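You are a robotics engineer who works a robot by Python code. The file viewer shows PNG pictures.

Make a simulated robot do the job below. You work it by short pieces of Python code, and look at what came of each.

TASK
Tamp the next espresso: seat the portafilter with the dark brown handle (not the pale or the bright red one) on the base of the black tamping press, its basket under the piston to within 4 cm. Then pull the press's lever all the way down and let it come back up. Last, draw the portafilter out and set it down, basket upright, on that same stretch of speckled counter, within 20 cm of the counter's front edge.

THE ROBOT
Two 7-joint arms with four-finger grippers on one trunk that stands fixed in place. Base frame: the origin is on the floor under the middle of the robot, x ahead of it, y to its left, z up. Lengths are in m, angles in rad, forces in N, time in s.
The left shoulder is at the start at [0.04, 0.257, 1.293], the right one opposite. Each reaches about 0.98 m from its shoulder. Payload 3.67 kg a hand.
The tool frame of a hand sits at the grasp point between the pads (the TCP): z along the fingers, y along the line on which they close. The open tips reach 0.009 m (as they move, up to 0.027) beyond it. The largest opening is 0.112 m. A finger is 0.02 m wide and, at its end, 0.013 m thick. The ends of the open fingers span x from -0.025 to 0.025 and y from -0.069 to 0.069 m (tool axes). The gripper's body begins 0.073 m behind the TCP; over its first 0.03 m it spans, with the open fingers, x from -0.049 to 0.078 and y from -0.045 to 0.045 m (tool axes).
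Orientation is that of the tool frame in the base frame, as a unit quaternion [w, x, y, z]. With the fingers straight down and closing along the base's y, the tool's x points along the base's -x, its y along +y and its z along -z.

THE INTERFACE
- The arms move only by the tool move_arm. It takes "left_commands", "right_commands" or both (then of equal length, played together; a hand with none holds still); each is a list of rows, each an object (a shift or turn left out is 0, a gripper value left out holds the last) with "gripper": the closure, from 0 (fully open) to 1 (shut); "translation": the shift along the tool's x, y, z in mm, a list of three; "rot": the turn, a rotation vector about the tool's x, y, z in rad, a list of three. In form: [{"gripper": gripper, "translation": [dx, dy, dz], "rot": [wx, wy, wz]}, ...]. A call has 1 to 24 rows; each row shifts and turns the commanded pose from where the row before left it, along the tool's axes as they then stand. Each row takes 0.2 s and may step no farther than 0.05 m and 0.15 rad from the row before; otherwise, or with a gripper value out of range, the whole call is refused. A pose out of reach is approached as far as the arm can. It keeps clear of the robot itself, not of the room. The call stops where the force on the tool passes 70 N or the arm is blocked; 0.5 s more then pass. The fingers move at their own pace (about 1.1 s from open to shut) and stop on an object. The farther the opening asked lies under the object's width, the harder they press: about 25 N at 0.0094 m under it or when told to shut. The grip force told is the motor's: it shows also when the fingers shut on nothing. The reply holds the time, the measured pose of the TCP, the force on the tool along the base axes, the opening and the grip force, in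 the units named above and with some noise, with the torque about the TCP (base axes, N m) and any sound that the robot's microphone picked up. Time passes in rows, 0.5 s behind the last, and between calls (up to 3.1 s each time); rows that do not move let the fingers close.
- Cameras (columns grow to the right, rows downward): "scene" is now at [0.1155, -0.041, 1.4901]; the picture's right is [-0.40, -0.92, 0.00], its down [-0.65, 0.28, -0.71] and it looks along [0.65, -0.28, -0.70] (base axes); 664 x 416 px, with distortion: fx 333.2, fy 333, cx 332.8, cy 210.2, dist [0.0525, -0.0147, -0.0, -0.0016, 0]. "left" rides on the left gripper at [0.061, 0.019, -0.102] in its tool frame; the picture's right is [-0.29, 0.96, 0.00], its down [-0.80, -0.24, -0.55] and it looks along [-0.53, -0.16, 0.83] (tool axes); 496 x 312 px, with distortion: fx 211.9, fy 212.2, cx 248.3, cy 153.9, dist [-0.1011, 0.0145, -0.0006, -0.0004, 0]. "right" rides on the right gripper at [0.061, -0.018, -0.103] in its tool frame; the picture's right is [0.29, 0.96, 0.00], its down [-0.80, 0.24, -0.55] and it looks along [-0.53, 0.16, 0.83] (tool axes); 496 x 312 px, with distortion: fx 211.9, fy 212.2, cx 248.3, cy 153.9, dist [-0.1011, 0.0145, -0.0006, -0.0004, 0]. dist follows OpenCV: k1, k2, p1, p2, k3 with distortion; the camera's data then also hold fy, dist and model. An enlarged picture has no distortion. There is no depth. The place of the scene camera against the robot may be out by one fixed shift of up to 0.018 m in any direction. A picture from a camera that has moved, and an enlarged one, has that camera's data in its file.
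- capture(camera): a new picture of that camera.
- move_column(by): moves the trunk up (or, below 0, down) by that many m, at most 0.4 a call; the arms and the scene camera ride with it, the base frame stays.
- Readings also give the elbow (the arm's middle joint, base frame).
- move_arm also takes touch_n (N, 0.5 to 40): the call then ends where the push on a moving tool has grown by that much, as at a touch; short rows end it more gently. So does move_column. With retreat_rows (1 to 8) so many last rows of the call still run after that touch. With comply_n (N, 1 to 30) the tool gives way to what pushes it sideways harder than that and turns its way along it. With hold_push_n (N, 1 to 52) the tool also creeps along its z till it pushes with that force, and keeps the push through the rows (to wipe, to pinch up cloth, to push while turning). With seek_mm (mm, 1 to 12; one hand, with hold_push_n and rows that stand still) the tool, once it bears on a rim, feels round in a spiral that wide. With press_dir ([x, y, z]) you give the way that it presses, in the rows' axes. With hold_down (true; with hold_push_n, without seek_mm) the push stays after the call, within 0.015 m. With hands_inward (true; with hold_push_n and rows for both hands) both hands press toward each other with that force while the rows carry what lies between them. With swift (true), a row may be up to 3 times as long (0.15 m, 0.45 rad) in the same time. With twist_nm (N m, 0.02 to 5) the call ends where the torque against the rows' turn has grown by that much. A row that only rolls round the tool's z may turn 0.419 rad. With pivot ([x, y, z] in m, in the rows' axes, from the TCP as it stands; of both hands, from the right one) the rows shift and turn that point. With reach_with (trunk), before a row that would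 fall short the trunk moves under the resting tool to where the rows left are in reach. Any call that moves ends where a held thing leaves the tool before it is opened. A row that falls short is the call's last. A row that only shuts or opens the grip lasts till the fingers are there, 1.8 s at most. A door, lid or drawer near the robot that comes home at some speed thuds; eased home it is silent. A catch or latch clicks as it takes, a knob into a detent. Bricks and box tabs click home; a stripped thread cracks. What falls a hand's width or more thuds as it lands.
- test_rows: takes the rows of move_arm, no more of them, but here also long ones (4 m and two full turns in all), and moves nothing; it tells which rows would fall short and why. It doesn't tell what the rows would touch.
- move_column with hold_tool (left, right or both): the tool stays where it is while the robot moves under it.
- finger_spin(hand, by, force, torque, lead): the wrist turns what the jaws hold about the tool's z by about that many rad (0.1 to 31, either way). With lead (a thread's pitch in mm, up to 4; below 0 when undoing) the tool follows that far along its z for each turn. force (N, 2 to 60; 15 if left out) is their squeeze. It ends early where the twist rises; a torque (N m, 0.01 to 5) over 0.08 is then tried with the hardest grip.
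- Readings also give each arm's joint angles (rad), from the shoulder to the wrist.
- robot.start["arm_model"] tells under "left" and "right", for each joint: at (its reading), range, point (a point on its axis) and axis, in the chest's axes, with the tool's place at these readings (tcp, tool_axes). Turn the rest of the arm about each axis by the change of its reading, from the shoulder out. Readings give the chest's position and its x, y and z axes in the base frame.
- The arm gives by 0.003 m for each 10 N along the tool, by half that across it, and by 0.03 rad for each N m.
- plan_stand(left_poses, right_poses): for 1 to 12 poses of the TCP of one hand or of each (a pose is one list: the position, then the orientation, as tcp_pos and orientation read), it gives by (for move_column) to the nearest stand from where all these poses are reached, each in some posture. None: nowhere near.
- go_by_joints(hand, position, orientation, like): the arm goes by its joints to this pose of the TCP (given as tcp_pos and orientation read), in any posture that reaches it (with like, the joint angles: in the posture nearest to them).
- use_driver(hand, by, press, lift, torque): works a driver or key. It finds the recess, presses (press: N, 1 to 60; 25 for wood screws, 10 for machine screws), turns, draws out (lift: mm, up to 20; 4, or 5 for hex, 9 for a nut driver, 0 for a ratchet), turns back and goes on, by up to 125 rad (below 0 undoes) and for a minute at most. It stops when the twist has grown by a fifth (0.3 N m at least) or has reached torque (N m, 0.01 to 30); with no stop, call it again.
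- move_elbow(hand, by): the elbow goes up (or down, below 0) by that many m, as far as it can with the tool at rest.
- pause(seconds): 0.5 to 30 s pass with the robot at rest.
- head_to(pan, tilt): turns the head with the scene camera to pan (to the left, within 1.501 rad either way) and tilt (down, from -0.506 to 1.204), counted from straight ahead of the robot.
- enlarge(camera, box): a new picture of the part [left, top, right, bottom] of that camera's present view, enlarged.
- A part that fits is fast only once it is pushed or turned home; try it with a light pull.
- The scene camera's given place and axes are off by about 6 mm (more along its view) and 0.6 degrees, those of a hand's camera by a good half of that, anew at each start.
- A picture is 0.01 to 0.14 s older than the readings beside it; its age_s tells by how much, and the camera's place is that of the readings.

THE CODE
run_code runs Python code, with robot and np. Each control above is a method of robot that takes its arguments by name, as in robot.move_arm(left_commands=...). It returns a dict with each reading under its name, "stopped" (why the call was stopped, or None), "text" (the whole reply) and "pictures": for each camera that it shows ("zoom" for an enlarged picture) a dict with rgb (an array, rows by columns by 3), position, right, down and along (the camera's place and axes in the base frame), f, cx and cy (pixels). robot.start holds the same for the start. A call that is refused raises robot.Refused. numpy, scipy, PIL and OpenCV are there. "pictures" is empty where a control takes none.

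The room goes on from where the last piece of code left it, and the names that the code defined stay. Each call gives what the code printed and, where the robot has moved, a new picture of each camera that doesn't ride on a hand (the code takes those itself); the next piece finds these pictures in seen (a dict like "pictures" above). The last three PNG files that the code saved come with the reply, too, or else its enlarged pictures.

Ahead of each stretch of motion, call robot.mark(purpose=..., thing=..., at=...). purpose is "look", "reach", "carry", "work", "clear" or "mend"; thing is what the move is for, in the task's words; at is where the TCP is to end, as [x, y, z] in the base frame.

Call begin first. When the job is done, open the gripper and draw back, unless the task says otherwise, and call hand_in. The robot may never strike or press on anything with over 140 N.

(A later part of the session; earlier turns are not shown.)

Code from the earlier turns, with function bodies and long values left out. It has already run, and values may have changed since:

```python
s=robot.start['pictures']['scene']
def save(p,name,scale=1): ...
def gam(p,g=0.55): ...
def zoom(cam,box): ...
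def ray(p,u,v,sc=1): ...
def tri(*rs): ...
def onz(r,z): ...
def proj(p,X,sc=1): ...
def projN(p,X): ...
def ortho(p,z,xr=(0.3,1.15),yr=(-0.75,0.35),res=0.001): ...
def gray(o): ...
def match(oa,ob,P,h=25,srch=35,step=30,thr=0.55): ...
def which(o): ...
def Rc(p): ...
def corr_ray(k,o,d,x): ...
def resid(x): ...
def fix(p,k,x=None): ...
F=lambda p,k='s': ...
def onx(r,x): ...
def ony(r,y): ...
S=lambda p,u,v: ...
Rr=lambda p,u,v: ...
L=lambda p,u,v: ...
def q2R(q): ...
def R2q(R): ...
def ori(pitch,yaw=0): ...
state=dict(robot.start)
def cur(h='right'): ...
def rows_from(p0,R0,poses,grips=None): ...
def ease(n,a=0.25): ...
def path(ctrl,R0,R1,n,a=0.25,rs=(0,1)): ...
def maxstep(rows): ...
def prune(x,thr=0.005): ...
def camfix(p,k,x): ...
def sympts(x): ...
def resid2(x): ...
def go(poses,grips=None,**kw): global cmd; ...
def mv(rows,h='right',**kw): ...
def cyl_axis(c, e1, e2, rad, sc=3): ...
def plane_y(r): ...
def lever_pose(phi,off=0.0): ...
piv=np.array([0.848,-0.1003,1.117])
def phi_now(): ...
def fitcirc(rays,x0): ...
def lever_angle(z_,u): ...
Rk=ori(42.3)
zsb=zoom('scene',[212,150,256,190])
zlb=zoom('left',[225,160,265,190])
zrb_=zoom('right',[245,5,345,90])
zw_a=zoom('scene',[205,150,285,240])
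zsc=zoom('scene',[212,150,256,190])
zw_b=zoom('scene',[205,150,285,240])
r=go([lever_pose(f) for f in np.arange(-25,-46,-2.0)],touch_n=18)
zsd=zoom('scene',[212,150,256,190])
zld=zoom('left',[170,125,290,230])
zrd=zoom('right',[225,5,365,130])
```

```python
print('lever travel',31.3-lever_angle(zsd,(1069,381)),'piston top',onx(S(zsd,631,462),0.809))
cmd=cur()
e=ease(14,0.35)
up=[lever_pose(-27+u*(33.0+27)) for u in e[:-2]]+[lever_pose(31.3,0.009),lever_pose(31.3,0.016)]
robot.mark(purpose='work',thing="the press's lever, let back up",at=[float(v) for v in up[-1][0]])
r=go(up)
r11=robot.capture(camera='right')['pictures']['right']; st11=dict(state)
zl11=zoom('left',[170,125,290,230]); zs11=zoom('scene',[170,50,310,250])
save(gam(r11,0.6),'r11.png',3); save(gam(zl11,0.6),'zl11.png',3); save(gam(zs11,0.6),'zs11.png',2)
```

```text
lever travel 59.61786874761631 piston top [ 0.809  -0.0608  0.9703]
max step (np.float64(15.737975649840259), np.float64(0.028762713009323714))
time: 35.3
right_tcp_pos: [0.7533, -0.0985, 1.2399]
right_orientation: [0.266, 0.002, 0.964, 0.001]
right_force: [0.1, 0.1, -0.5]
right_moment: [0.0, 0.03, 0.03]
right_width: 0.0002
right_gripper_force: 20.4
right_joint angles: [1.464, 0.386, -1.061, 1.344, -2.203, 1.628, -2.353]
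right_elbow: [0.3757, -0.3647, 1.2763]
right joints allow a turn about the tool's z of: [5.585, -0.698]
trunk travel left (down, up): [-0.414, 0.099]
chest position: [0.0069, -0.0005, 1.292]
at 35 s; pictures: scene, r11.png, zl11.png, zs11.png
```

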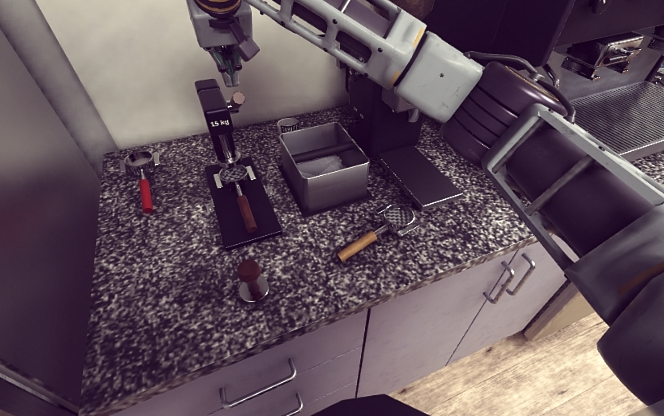

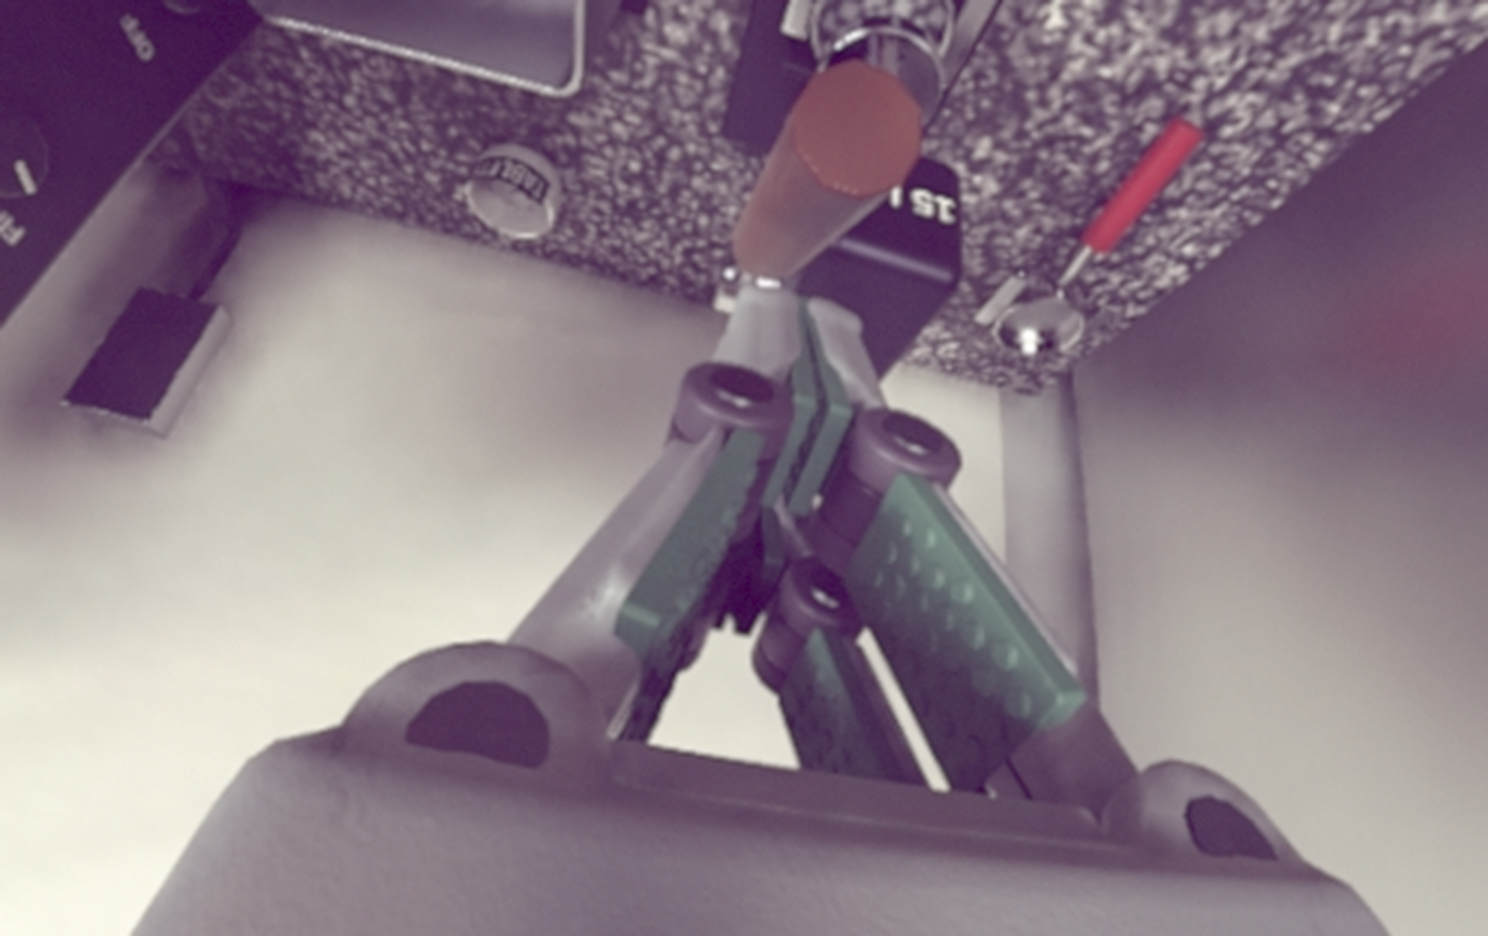

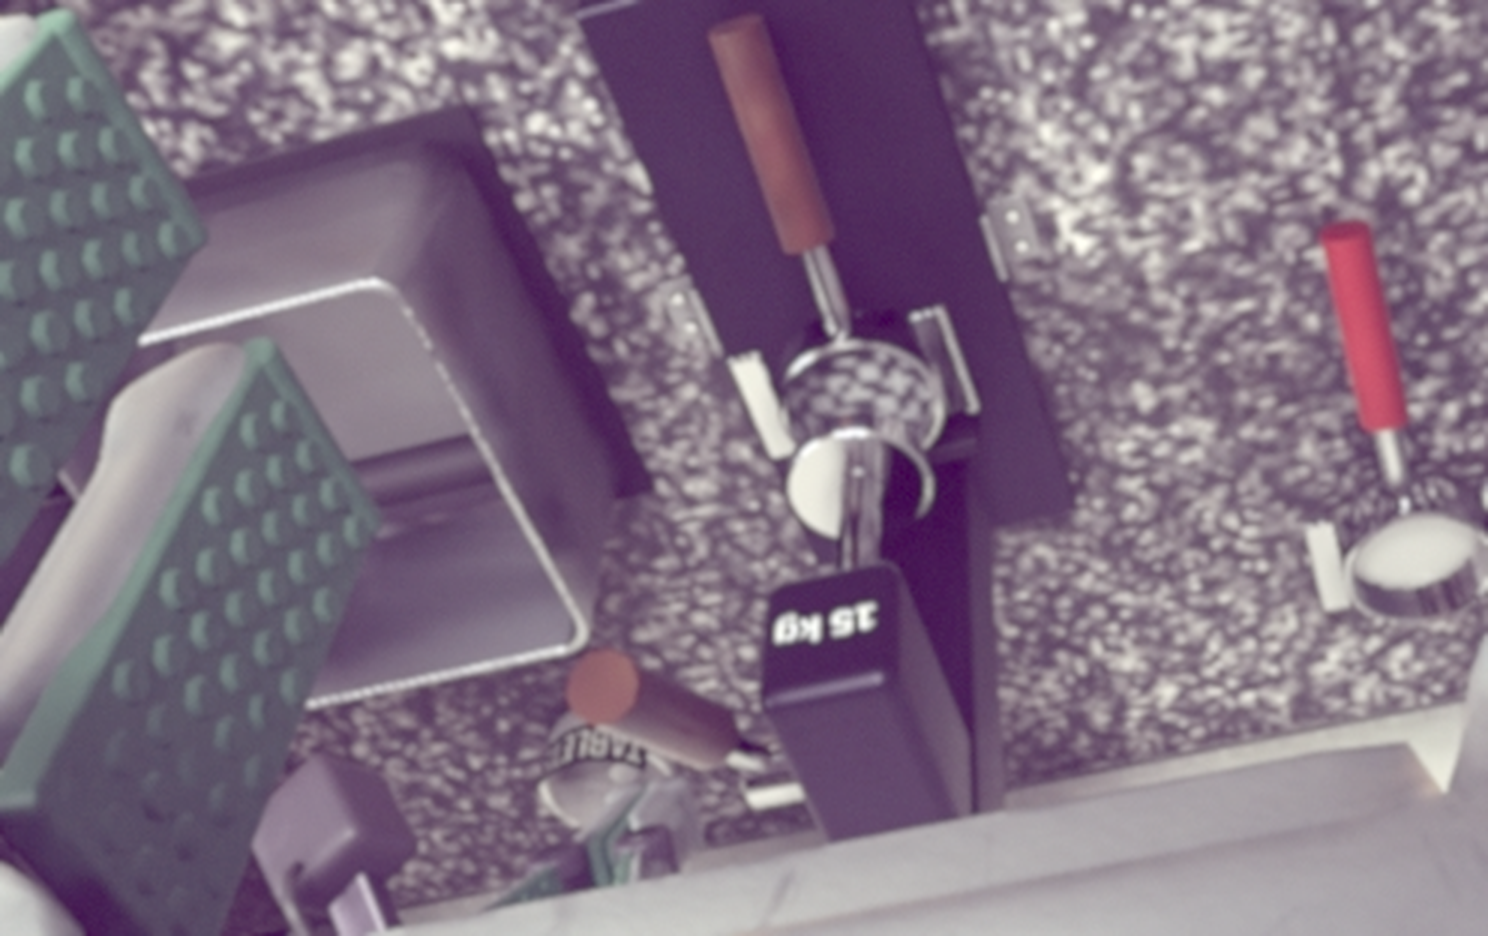

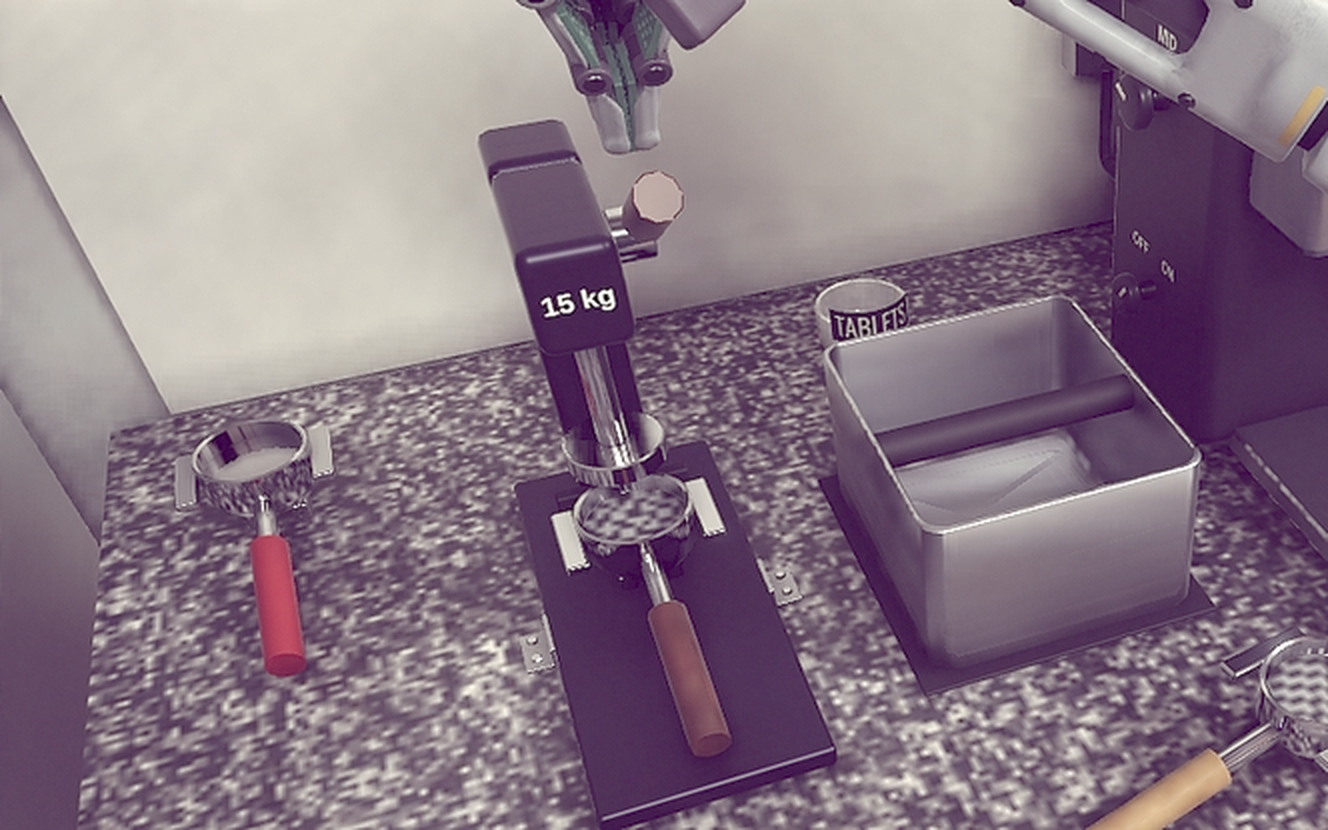

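```python
pm=(np.array(state['right_tcp_pos'])+r11['position']-cur()[1].apply([0.061,-0.018,-0.1025]))/2; print(pm)
cmd=(pm,cur()[1])
G2=np.array([0.7052,-0.0617,0.9555]); R21b=ori(21.2)
pb=path([cmd[0],[0.72,-0.10,1.28],[0.645,-0.10,1.275],[0.635,-0.075,1.15],G2-0.09*R21b.apply([0,0,1]),G2],cmd[1],R21b,16,a=0.3,rs=(0.1,0.85))
robot.mark(purpose='reach',thing='portafilter with the dark brown handle',at=[float(v) for v in G2])
r=go(pb,[None]*4+[0.55]*12)
r12=robot.capture(camera='right')['pictures']['right']; st12=dict(state)
save(gam(r12,0.6),'r12.png',3)
```

```text
[ 0.7537 -0.0989  1.2393]
max step (np.float64(37.75567789897214), np.float64(0.02004667396130988))
time: 38.9
right_tcp_pos: [0.7056, -0.0633, 0.9564]
right_orientation: [0.184, 0.0, 0.983, -0.002]
right_force: [0.2, -0.1, -0.1]
right_moment: [0.0, -0.02, -0.03]
right_width: 0.0506
right_gripper_force: 0.0
right_joint angles: [1.124, 0.38, -1.237, 1.368, -2.306, 1.403, -2.22]
right_elbow: [0.3489, -0.3558, 1.1576]
right joints allow a turn about the tool's z of: [5.585, -0.873]
trunk travel left (down, up): [-0.414, 0.099]
chest position: [0.0068, -0.0006, 1.2921]
at 39 s; pictures: scene, r12.png
```

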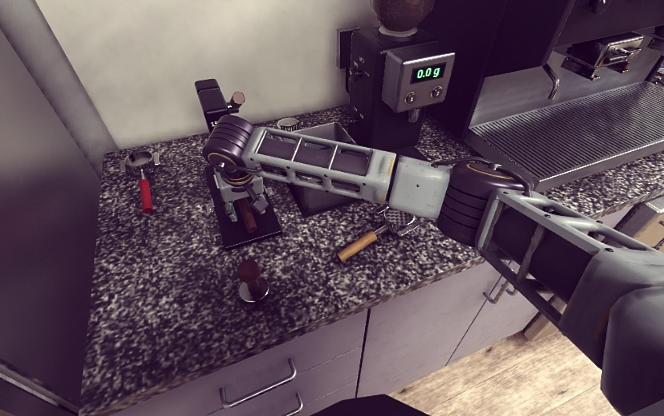

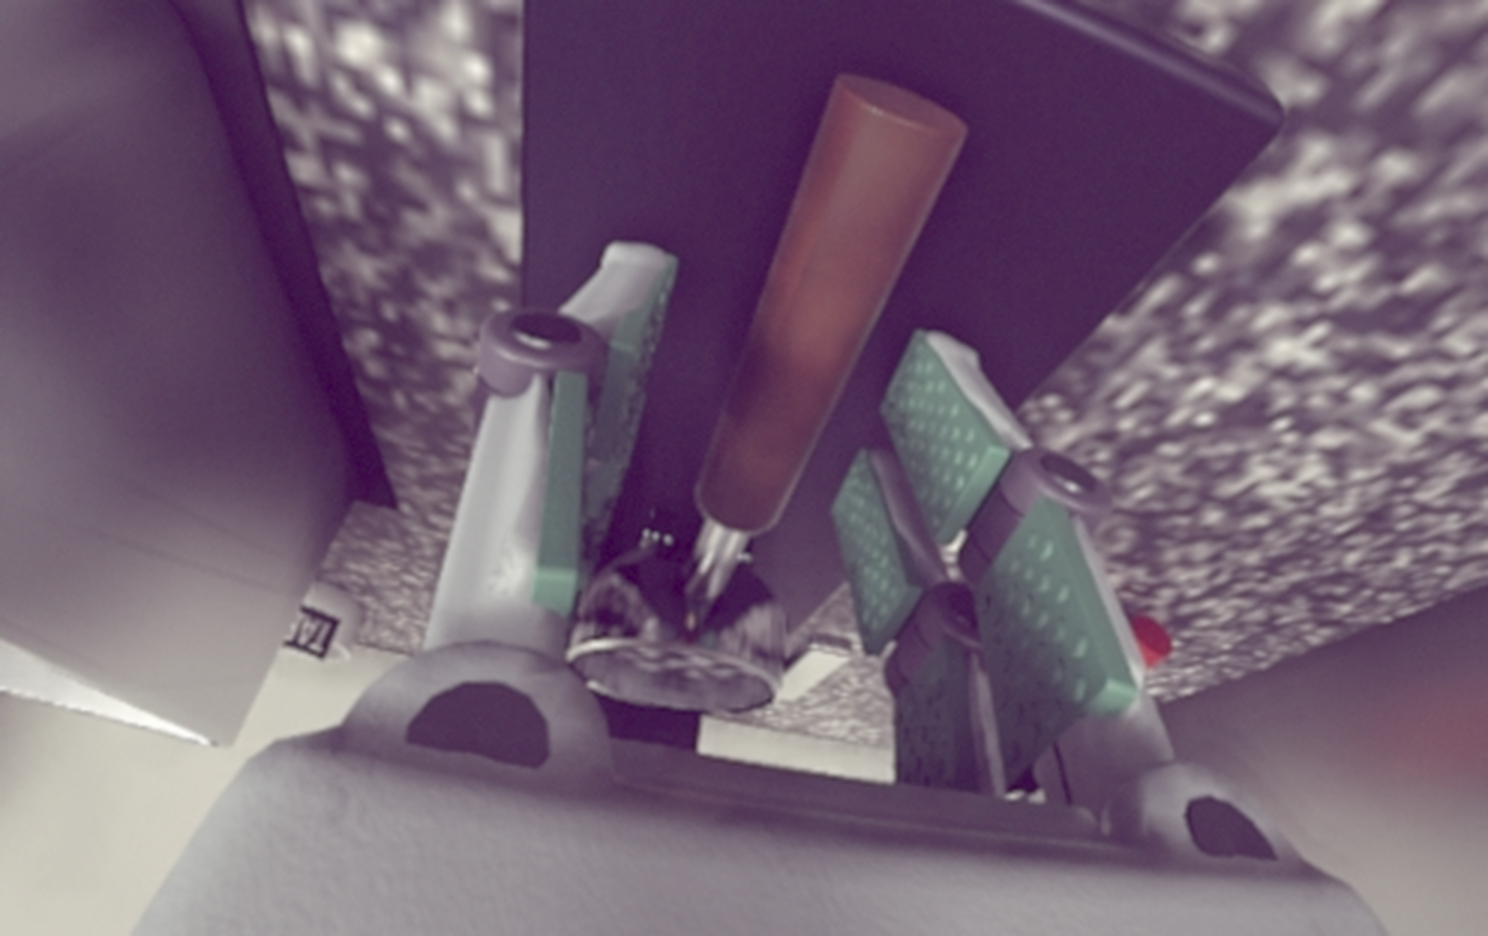

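```python
r=go([cmd],[1.0])
r13=robot.capture(camera='right')['pictures']['right']; save(gam(r13,0.6),'r13.png',2)
D=np.array([0.478,0.085,0.953]); RD=ori(21.4,38)
pc=path([G2,G2+[-0.002,0,0.017],[0.66,-0.0617,0.974],[0.618,-0.058,0.985],[0.62,0.01,1.03],[0.59,0.085,1.03],[0.485,0.088,1.0],D],R21b,RD,20,a=0.3,rs=(0.25,0.9))
print(robot.test_rows(right_commands=rows_from(cmd[0],cmd[1],pc+[(D-[0,0,0.012],RD),(D-0.16*RD.apply([0,0,1]),RD)]))['text'])
loc={'end':[-0.056,0,-0.033],'rim':[0.103,0,0.012],'feet':[0.103,0,-0.044]}
loc={k:R21b.inv().apply(v) for k,v in loc.items()}; loc['cam']=np.array([0.069,-0.017,-0.115]); loc['tip']=np.array([0.02,-0.02,0.02])
def dseg(X,c=(0.506,-0.029),z1=0.975): return np.linalg.norm([X[0]-c[0],X[1]-c[1],max(0,X[2]-z1)])
for p,R in pc:
    W={k:p+R.apply(v) for k,v in loc.items()}
    print(p,'rim',W['rim'],'feet z %.3f'%W['feet'][2],'tamper: end %.3f cam %.3f tip %.3f'%(dseg(W['end']),dseg(W['cam']),dseg(W['tip'])))
for u,v in ((200,817),(450,712),(735,600)): print('edge',onz(ray(F(s),u,v,2),0.901))
for u,v in ((162,760),(185,540)): print('left side',onz(ray(F(s),u,v,2),0.901))
```

```text
max step (np.float64(0.0), np.float64(0.0))
time: 39.7
right_tcp_pos: [0.7057, -0.0636, 0.9559]
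right_orientation: [0.183, 0.0, 0.983, -0.002]
right_force: [-0.1, 0.9, 0.8]
right_mean force: [-0.09, 0.22, 0.14]
right_moment: [0.02, -0.02, 0.02]
right_width: 0.0217
right_gripper_force: 24.6
right_joint angles: [1.124, 0.382, -1.237, 1.368, -2.304, 1.401, -2.22]
right_elbow: [0.3489, -0.3558, 1.1576]
right joints allow a turn about the tool's z of: [5.585, -0.873]
trunk travel left (down, up): [-0.414, 0.099]
chest position: [0.0069, -0.0006, 1.292]
every row is in reach
[ 0.7048 -0.0617  0.9577] rim [ 0.8078 -0.0617  0.9697] feet z 0.914 tamper: end 0.147 cam 0.124 tip 0.195
[ 0.7021 -0.0617  0.9636] rim [ 0.8051 -0.0617  0.9756] feet z 0.920 tamper: end 0.144 cam 0.125 tip 0.192
[ 0.6933 -0.0616  0.97  ] rim [ 0.7963 -0.0616  0.982 ] feet z 0.926 tamper: end 0.135 cam 0.123 tip 0.184
[ 0.6784 -0.0615  0.9737] rim [ 0.7814 -0.0615  0.9857] feet z 0.930 tamper: end 0.121 cam 0.116 tip 0.169
[ 0.6588 -0.0609  0.9761] rim [ 0.7618 -0.0609  0.9881] feet z 0.932 tamper: end 0.102 cam 0.107 tip 0.151
[ 0.636  -0.0568  0.9822] rim [ 0.739  -0.0568  0.9942] feet z 0.938 tamper: end 0.079 cam 0.103 tip 0.128
[ 0.6224 -0.04    0.9961] rim [ 0.7254 -0.0363  1.0081] feet z 0.952 tamper: end 0.062 cam 0.109 tip 0.110
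[ 0.6187 -0.0179  1.0099] rim [ 0.7211 -0.0067  1.0219] feet z 0.966 tamper: end 0.057 cam 0.119 tip 0.104
[0.6156 0.0059 1.0207] rim [0.7169 0.0245 1.0328] feet z 0.977 tamper: end 0.061 cam 0.128 tip 0.105
[0.6093 0.0306 1.027 ] rim [0.709  0.0566 1.0391] feet z 0.983 tamper: end 0.070 cam 0.135 tip 0.108
[0.5964 0.0534 1.0278] rim [0.6939 0.0865 1.04  ] feet z 0.984 tamper: end 0.077 cam 0.139 tip 0.108
[0.5762 0.0697 1.0242] rim [0.671  0.1098 1.0365] feet z 0.980 tamper: end 0.081 cam 0.139 tip 0.104
[0.5523 0.0788 1.0182] rim [0.6439 0.1257 1.0304] feet z 0.974 tamper: end 0.083 cam 0.139 tip 0.098
[0.5279 0.0836 1.0095] rim [0.6159 0.1371 1.0218] feet z 0.966 tamper: end 0.087 cam 0.138 tip 0.093
[0.5069 0.0858 0.9978] rim [0.5911 0.1451 1.0101] feet z 0.954 tamper: end 0.094 cam 0.135 tip 0.092
[0.4923 0.0863 0.9846] rim [0.5734 0.1497 0.9969] feet z 0.941 tamper: end 0.099 cam 0.131 tip 0.093
[0.4839 0.086  0.9718] rim [0.565  0.1494 0.9841] feet z 0.928 tamper: end 0.104 cam 0.129 tip 0.094
[0.4799 0.0855 0.9616] rim [0.561  0.1489 0.9739] feet z 0.918 tamper: end 0.106 cam 0.126 tip 0.095
[0.4784 0.0851 0.9552] rim [0.5595 0.1485 0.9675] feet z 0.912 tamper: end 0.107 cam 0.124 tip 0.095
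[0.478 0.085 0.953] rim [0.5591 0.1484 0.9654] feet z 0.909 tamper: end 0.107 cam 0.123 tip 0.095
edge [0.4029 0.2288 0.901 ]
edge [0.4052 0.0436 0.901 ]
edge [ 0.4031 -0.2281  0.901 ]
left side [0.4602 0.2588 0.901 ]
left side [0.6896 0.2585 0.901 ]
at 40 s; pictures: scene, r13.png
```

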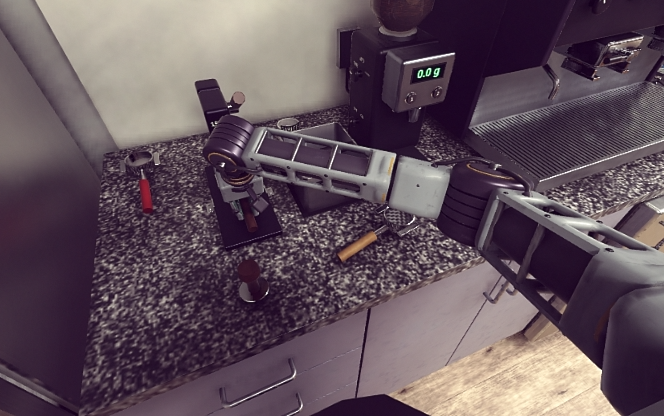

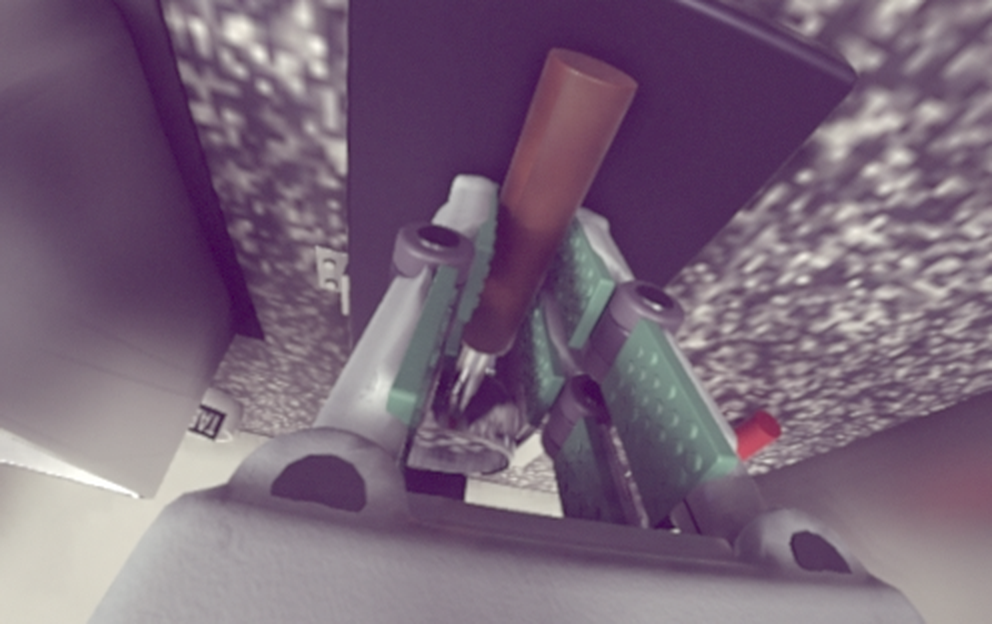

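```python
D=np.array([0.474,0.085,0.952]); RD=ori(21.6,40)
pc=path([G2,G2+[-0.002,0,0.016],[0.66,-0.0617,0.972],[0.62,-0.058,0.983],[0.624,0.01,1.03],[0.59,0.085,1.03],[0.482,0.088,1.0],D],R21b,RD,20,a=0.3,rs=(0.25,0.9))
robot.mark(purpose='carry',thing="portafilter with the dark brown handle, out of the press and onto the counter near its front edge",at=[0.474,0.085,0.944])
r=go(pc)
if r['stopped'] is None and r['right_force'][2]<-2.5:
    r=go([(D-[0,0,0.0015*i],RD) for i in range(1,12)],touch_n=3)
r14=robot.capture(camera='right')['pictures']['right']; st14=dict(state)
zl14=zoom('left',[190,20,330,130])
save(gam(r14,0.6),'r14.png',2); save(gam(zl14,0.6),'zl14.png',3)
```

```text
max step (np.float64(26.609282496750343), np.float64(0.07672144804102059))
time: 44.2
right_tcp_pos: [0.4742, 0.0848, 0.9518]
right_orientation: [0.176, -0.335, 0.924, 0.061]
right_force: [0.5, 1.0, -4.7]
right_moment: [-0.18, 0.26, -0.03]
right_width: 0.0217
right_gripper_force: 25.0
right_joint angles: [1.04, 0.387, -1.403, 1.922, -2.314, 1.422, -2.37]
right_elbow: [0.332, -0.3595, 1.1292]
right joints allow a turn about the tool's z of: [5.934, -0.873]
trunk travel left (down, up): [-0.414, 0.099]
chest position: [0.0049, 0.0009, 1.2935]
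max step (np.float64(1.500000000000057), np.float64(1.275700122680567e-16))
time: 46.1
right_tcp_pos: [0.4752, 0.083, 0.9461]
right_orientation: [0.179, -0.334, 0.923, 0.062]
right_force: [0.6, 0.2, -3.7]
right_moment: [-0.06, 0.14, 0.04]
right_width: 0.0217
right_gripper_force: 24.5
right_joint angles: [1.023, 0.391, -1.4, 1.92, -2.332, 1.414, -2.377]
right_elbow: [0.3292, -0.362, 1.1232]
right joints allow a turn about the tool's z of: [5.934, -1.047]
trunk travel left (down, up): [-0.415, 0.099]
chest position: [0.0067, 0.0006, 1.2928]
stopped in row 7 (right hand): the force on the tool changed by as much as was asked; the commanded pose now lies on the row's line, as far along as the tool got
at 46 s; pictures: scene, r14.png, zl14.png
```

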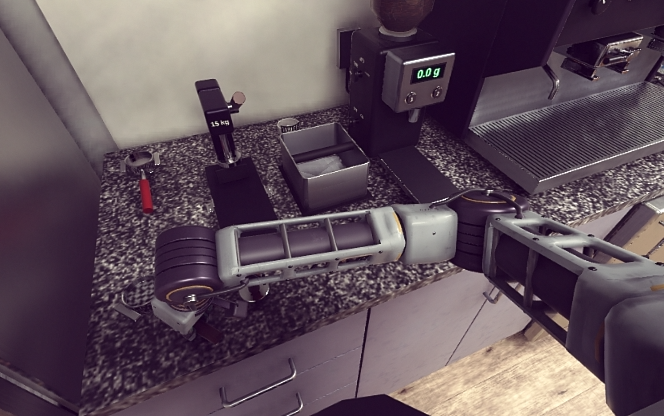

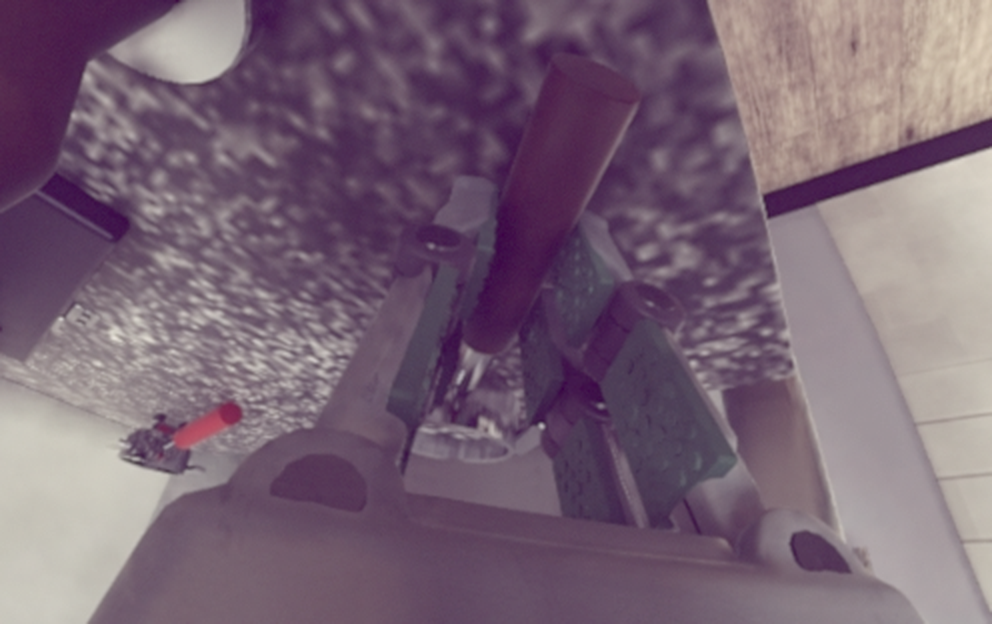

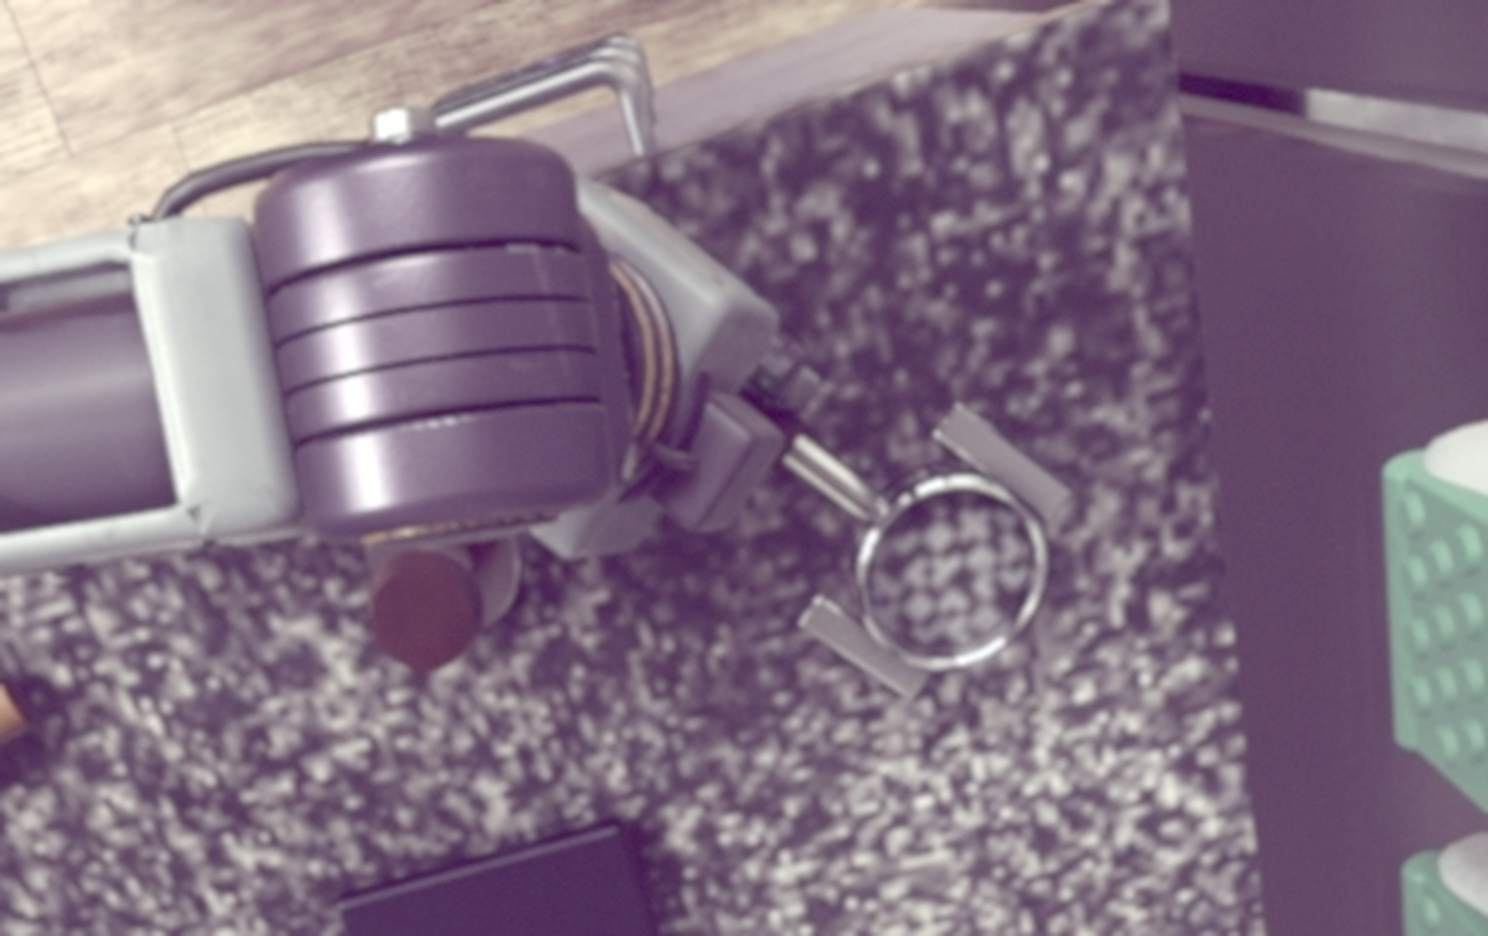

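```python
cmd=(np.array([0.4745,0.084,0.9455]),RD)
E=np.array([0.405,0.0,1.11]); low=cmd[0]-[0,0,0.001]
robot.mark(purpose='clear',thing='portafilter with the dark brown handle, set down on the counter',at=[float(v) for v in E])
r=go([(low,RD)]*4+path([low,low-0.11*RD.apply([0,0,1]),E],RD,RD,9,a=0.4),[0.7,0.5]+[0.5]*4+[0.0]*7)
r15=robot.capture(camera='right')['pictures']['right']
zl15=zoom('left',[190,20,330,130]); s15=robot.capture(camera='scene')['pictures']['scene']
save(gam(r15,0.6),'r15.png',3); save(gam(zl15,0.6),'zl15.png',3); save(gam(s15,0.7),'s15.png',2)
```

```text
max step (np.float64(36.74690005465578), np.float64(0.0))
time: 50.1
right_tcp_pos: [0.4035, 0.0002, 1.1092]
right_orientation: [0.176, -0.335, 0.924, 0.061]
right_force: [0.5, -0.4, -0.5]
right_moment: [0.02, -0.01, 0.01]
right_width: 0.1119
right_gripper_force: 0.1
right_joint angles: [1.164, 0.593, -1.155, 2.321, -2.012, 1.696, -2.278]
right_elbow: [0.3297, -0.4284, 1.1844]
right joints allow a turn about the tool's z of: [5.411, -0.698]
trunk travel left (down, up): [-0.415, 0.099]
chest position: [0.0053, -0.0, 1.2926]
at 50 s; pictures: scene, r15.png, zl15.png, s15.png
```

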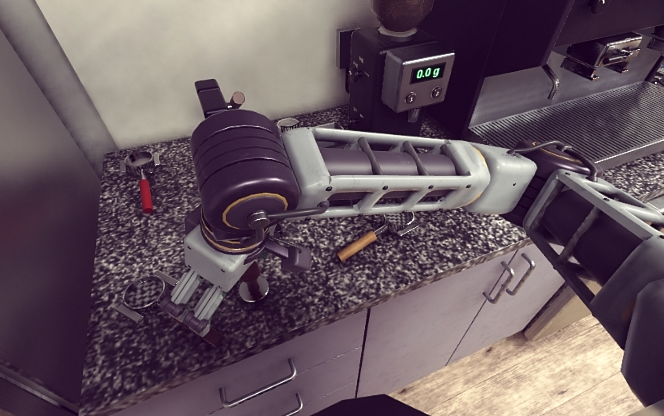

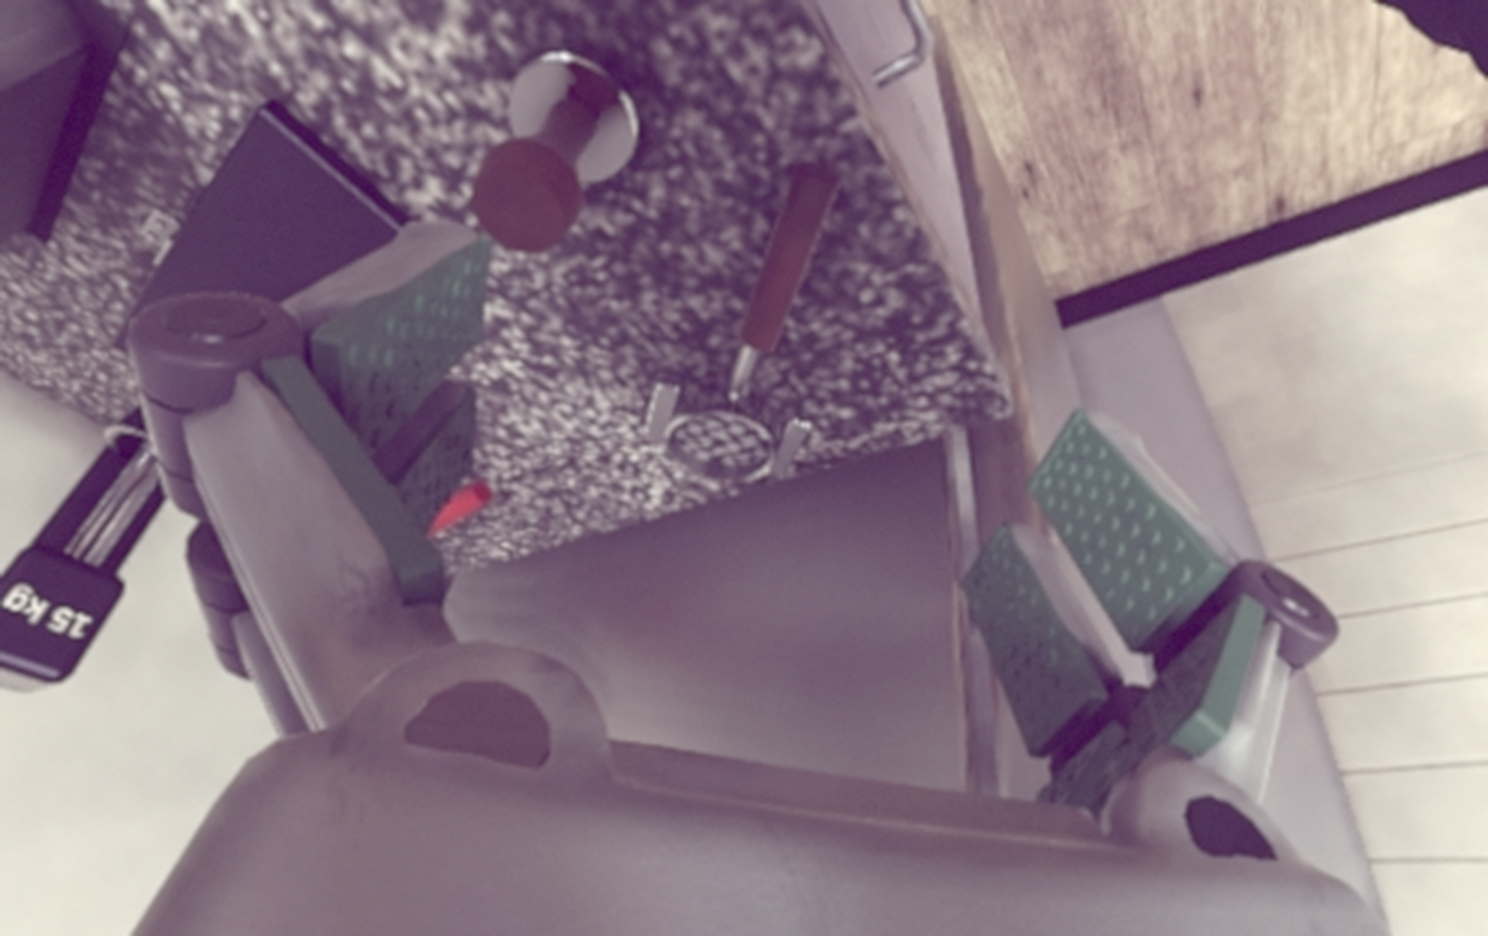

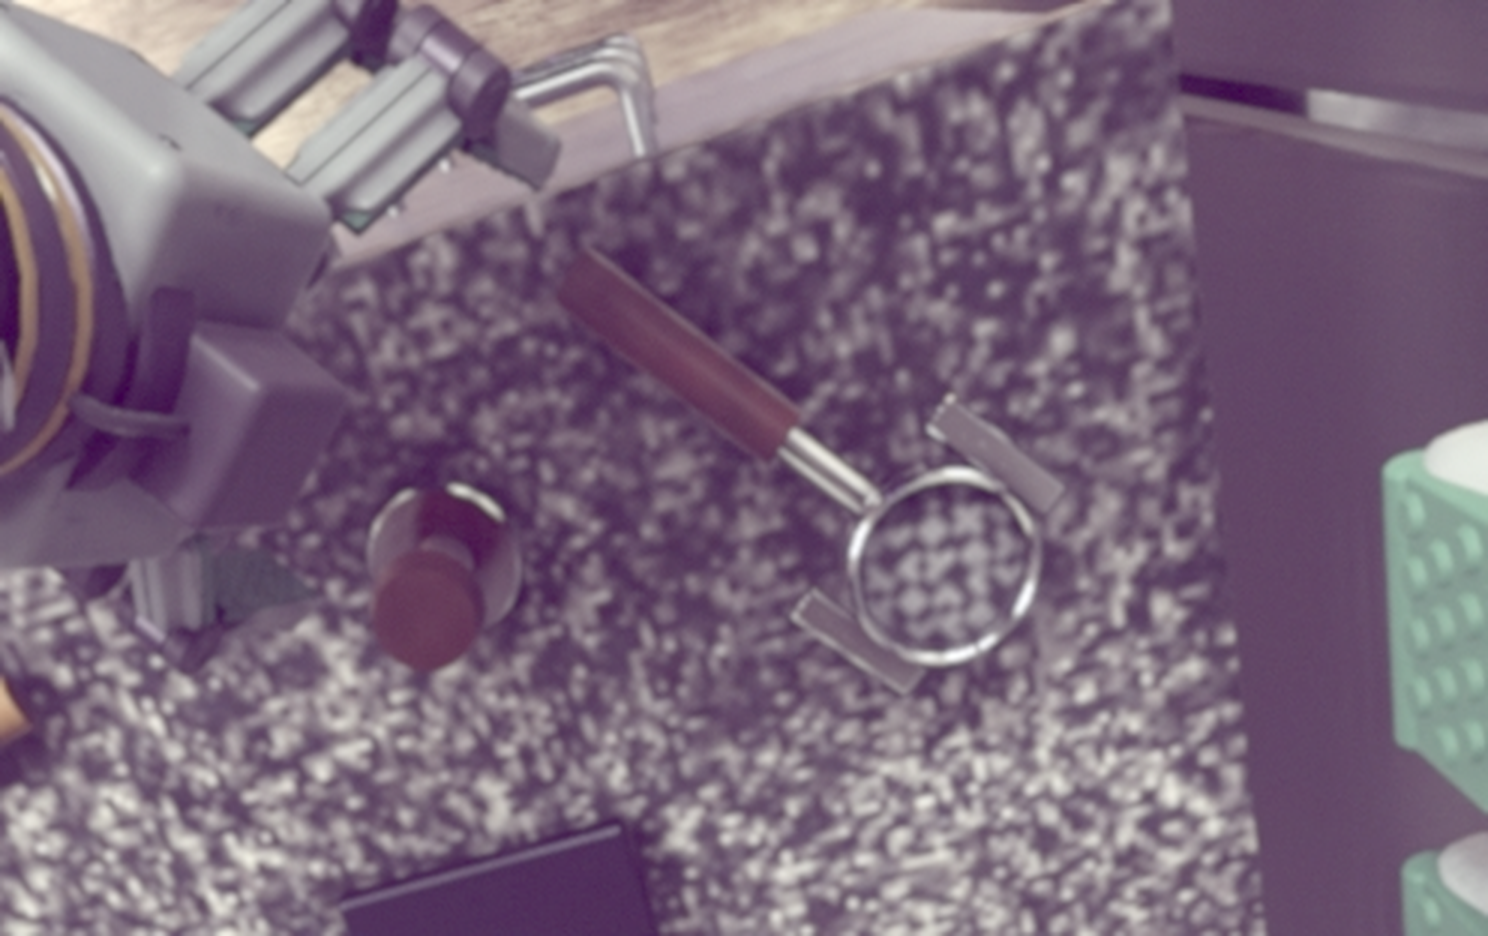

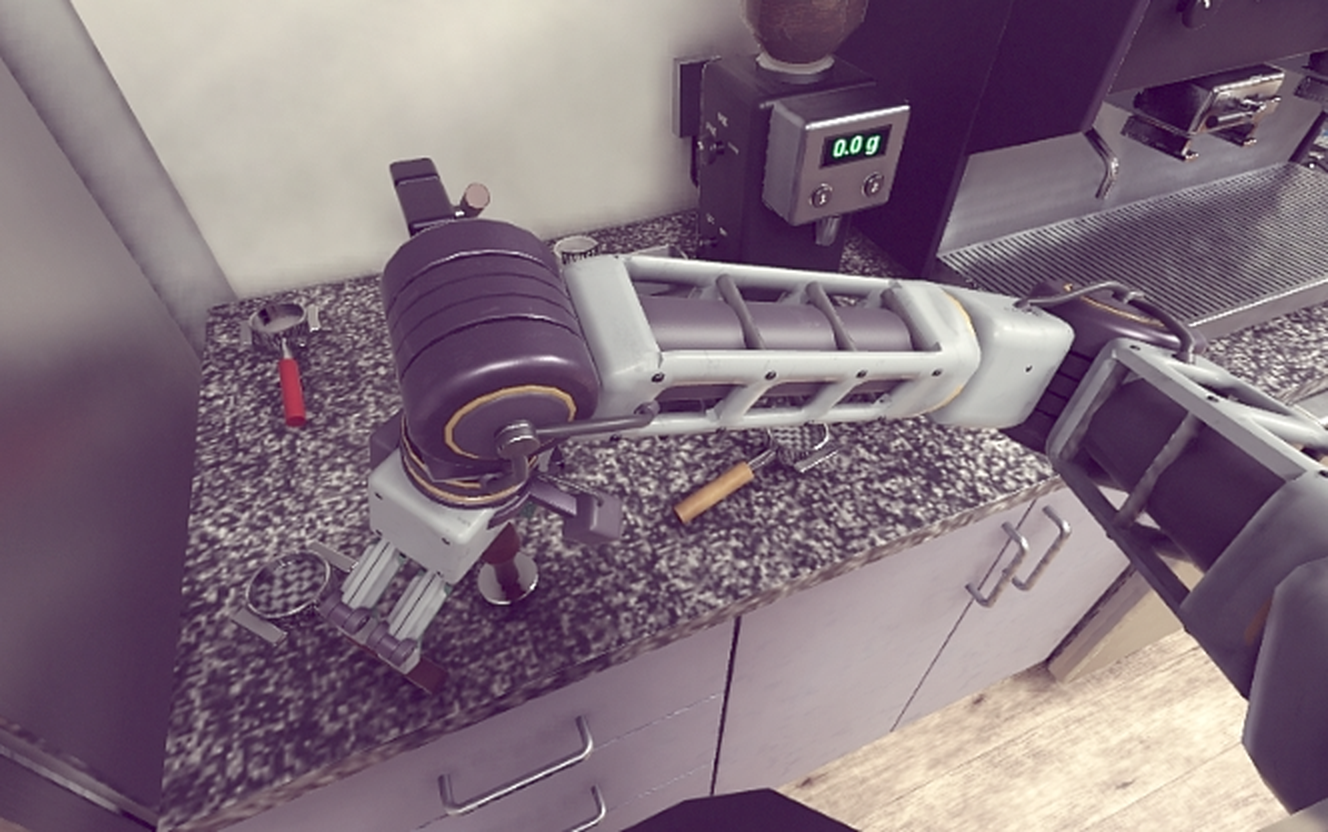

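```python
e1=onz(L(zl15,640,160),0.901); e2=onz(L(zl15,1000,35),0.901); print('edge',e1,e2)
print('rim',onz(L(zl15,944,565),0.956),'far',onz(L(zl15,975,660),0.956),'ear',onz(L(zl15,905,692),0.949),'end',onz(L(zl15,572,271),0.912))
print('rim tri',tri(L(zl15,944,565),S(s15,288,584),Rr(r15,720,447)))
```

```text
edge [0.406  0.0803 0.901 ] [0.4055 0.2051 0.901 ]
rim [0.5537 0.1497 0.956 ] far [0.5911 0.1541 0.956 ] ear [0.5983 0.1273 0.949 ] end [0.4308 0.0481 0.912 ]
rim tri (array([0.5542, 0.1502, 0.9515]), array([0.0009, 0.0012, 0.0008]))
at 50 s; pictures: none, as the robot has not moved
```

Request:
hand_in()

```text
Handed in.
```

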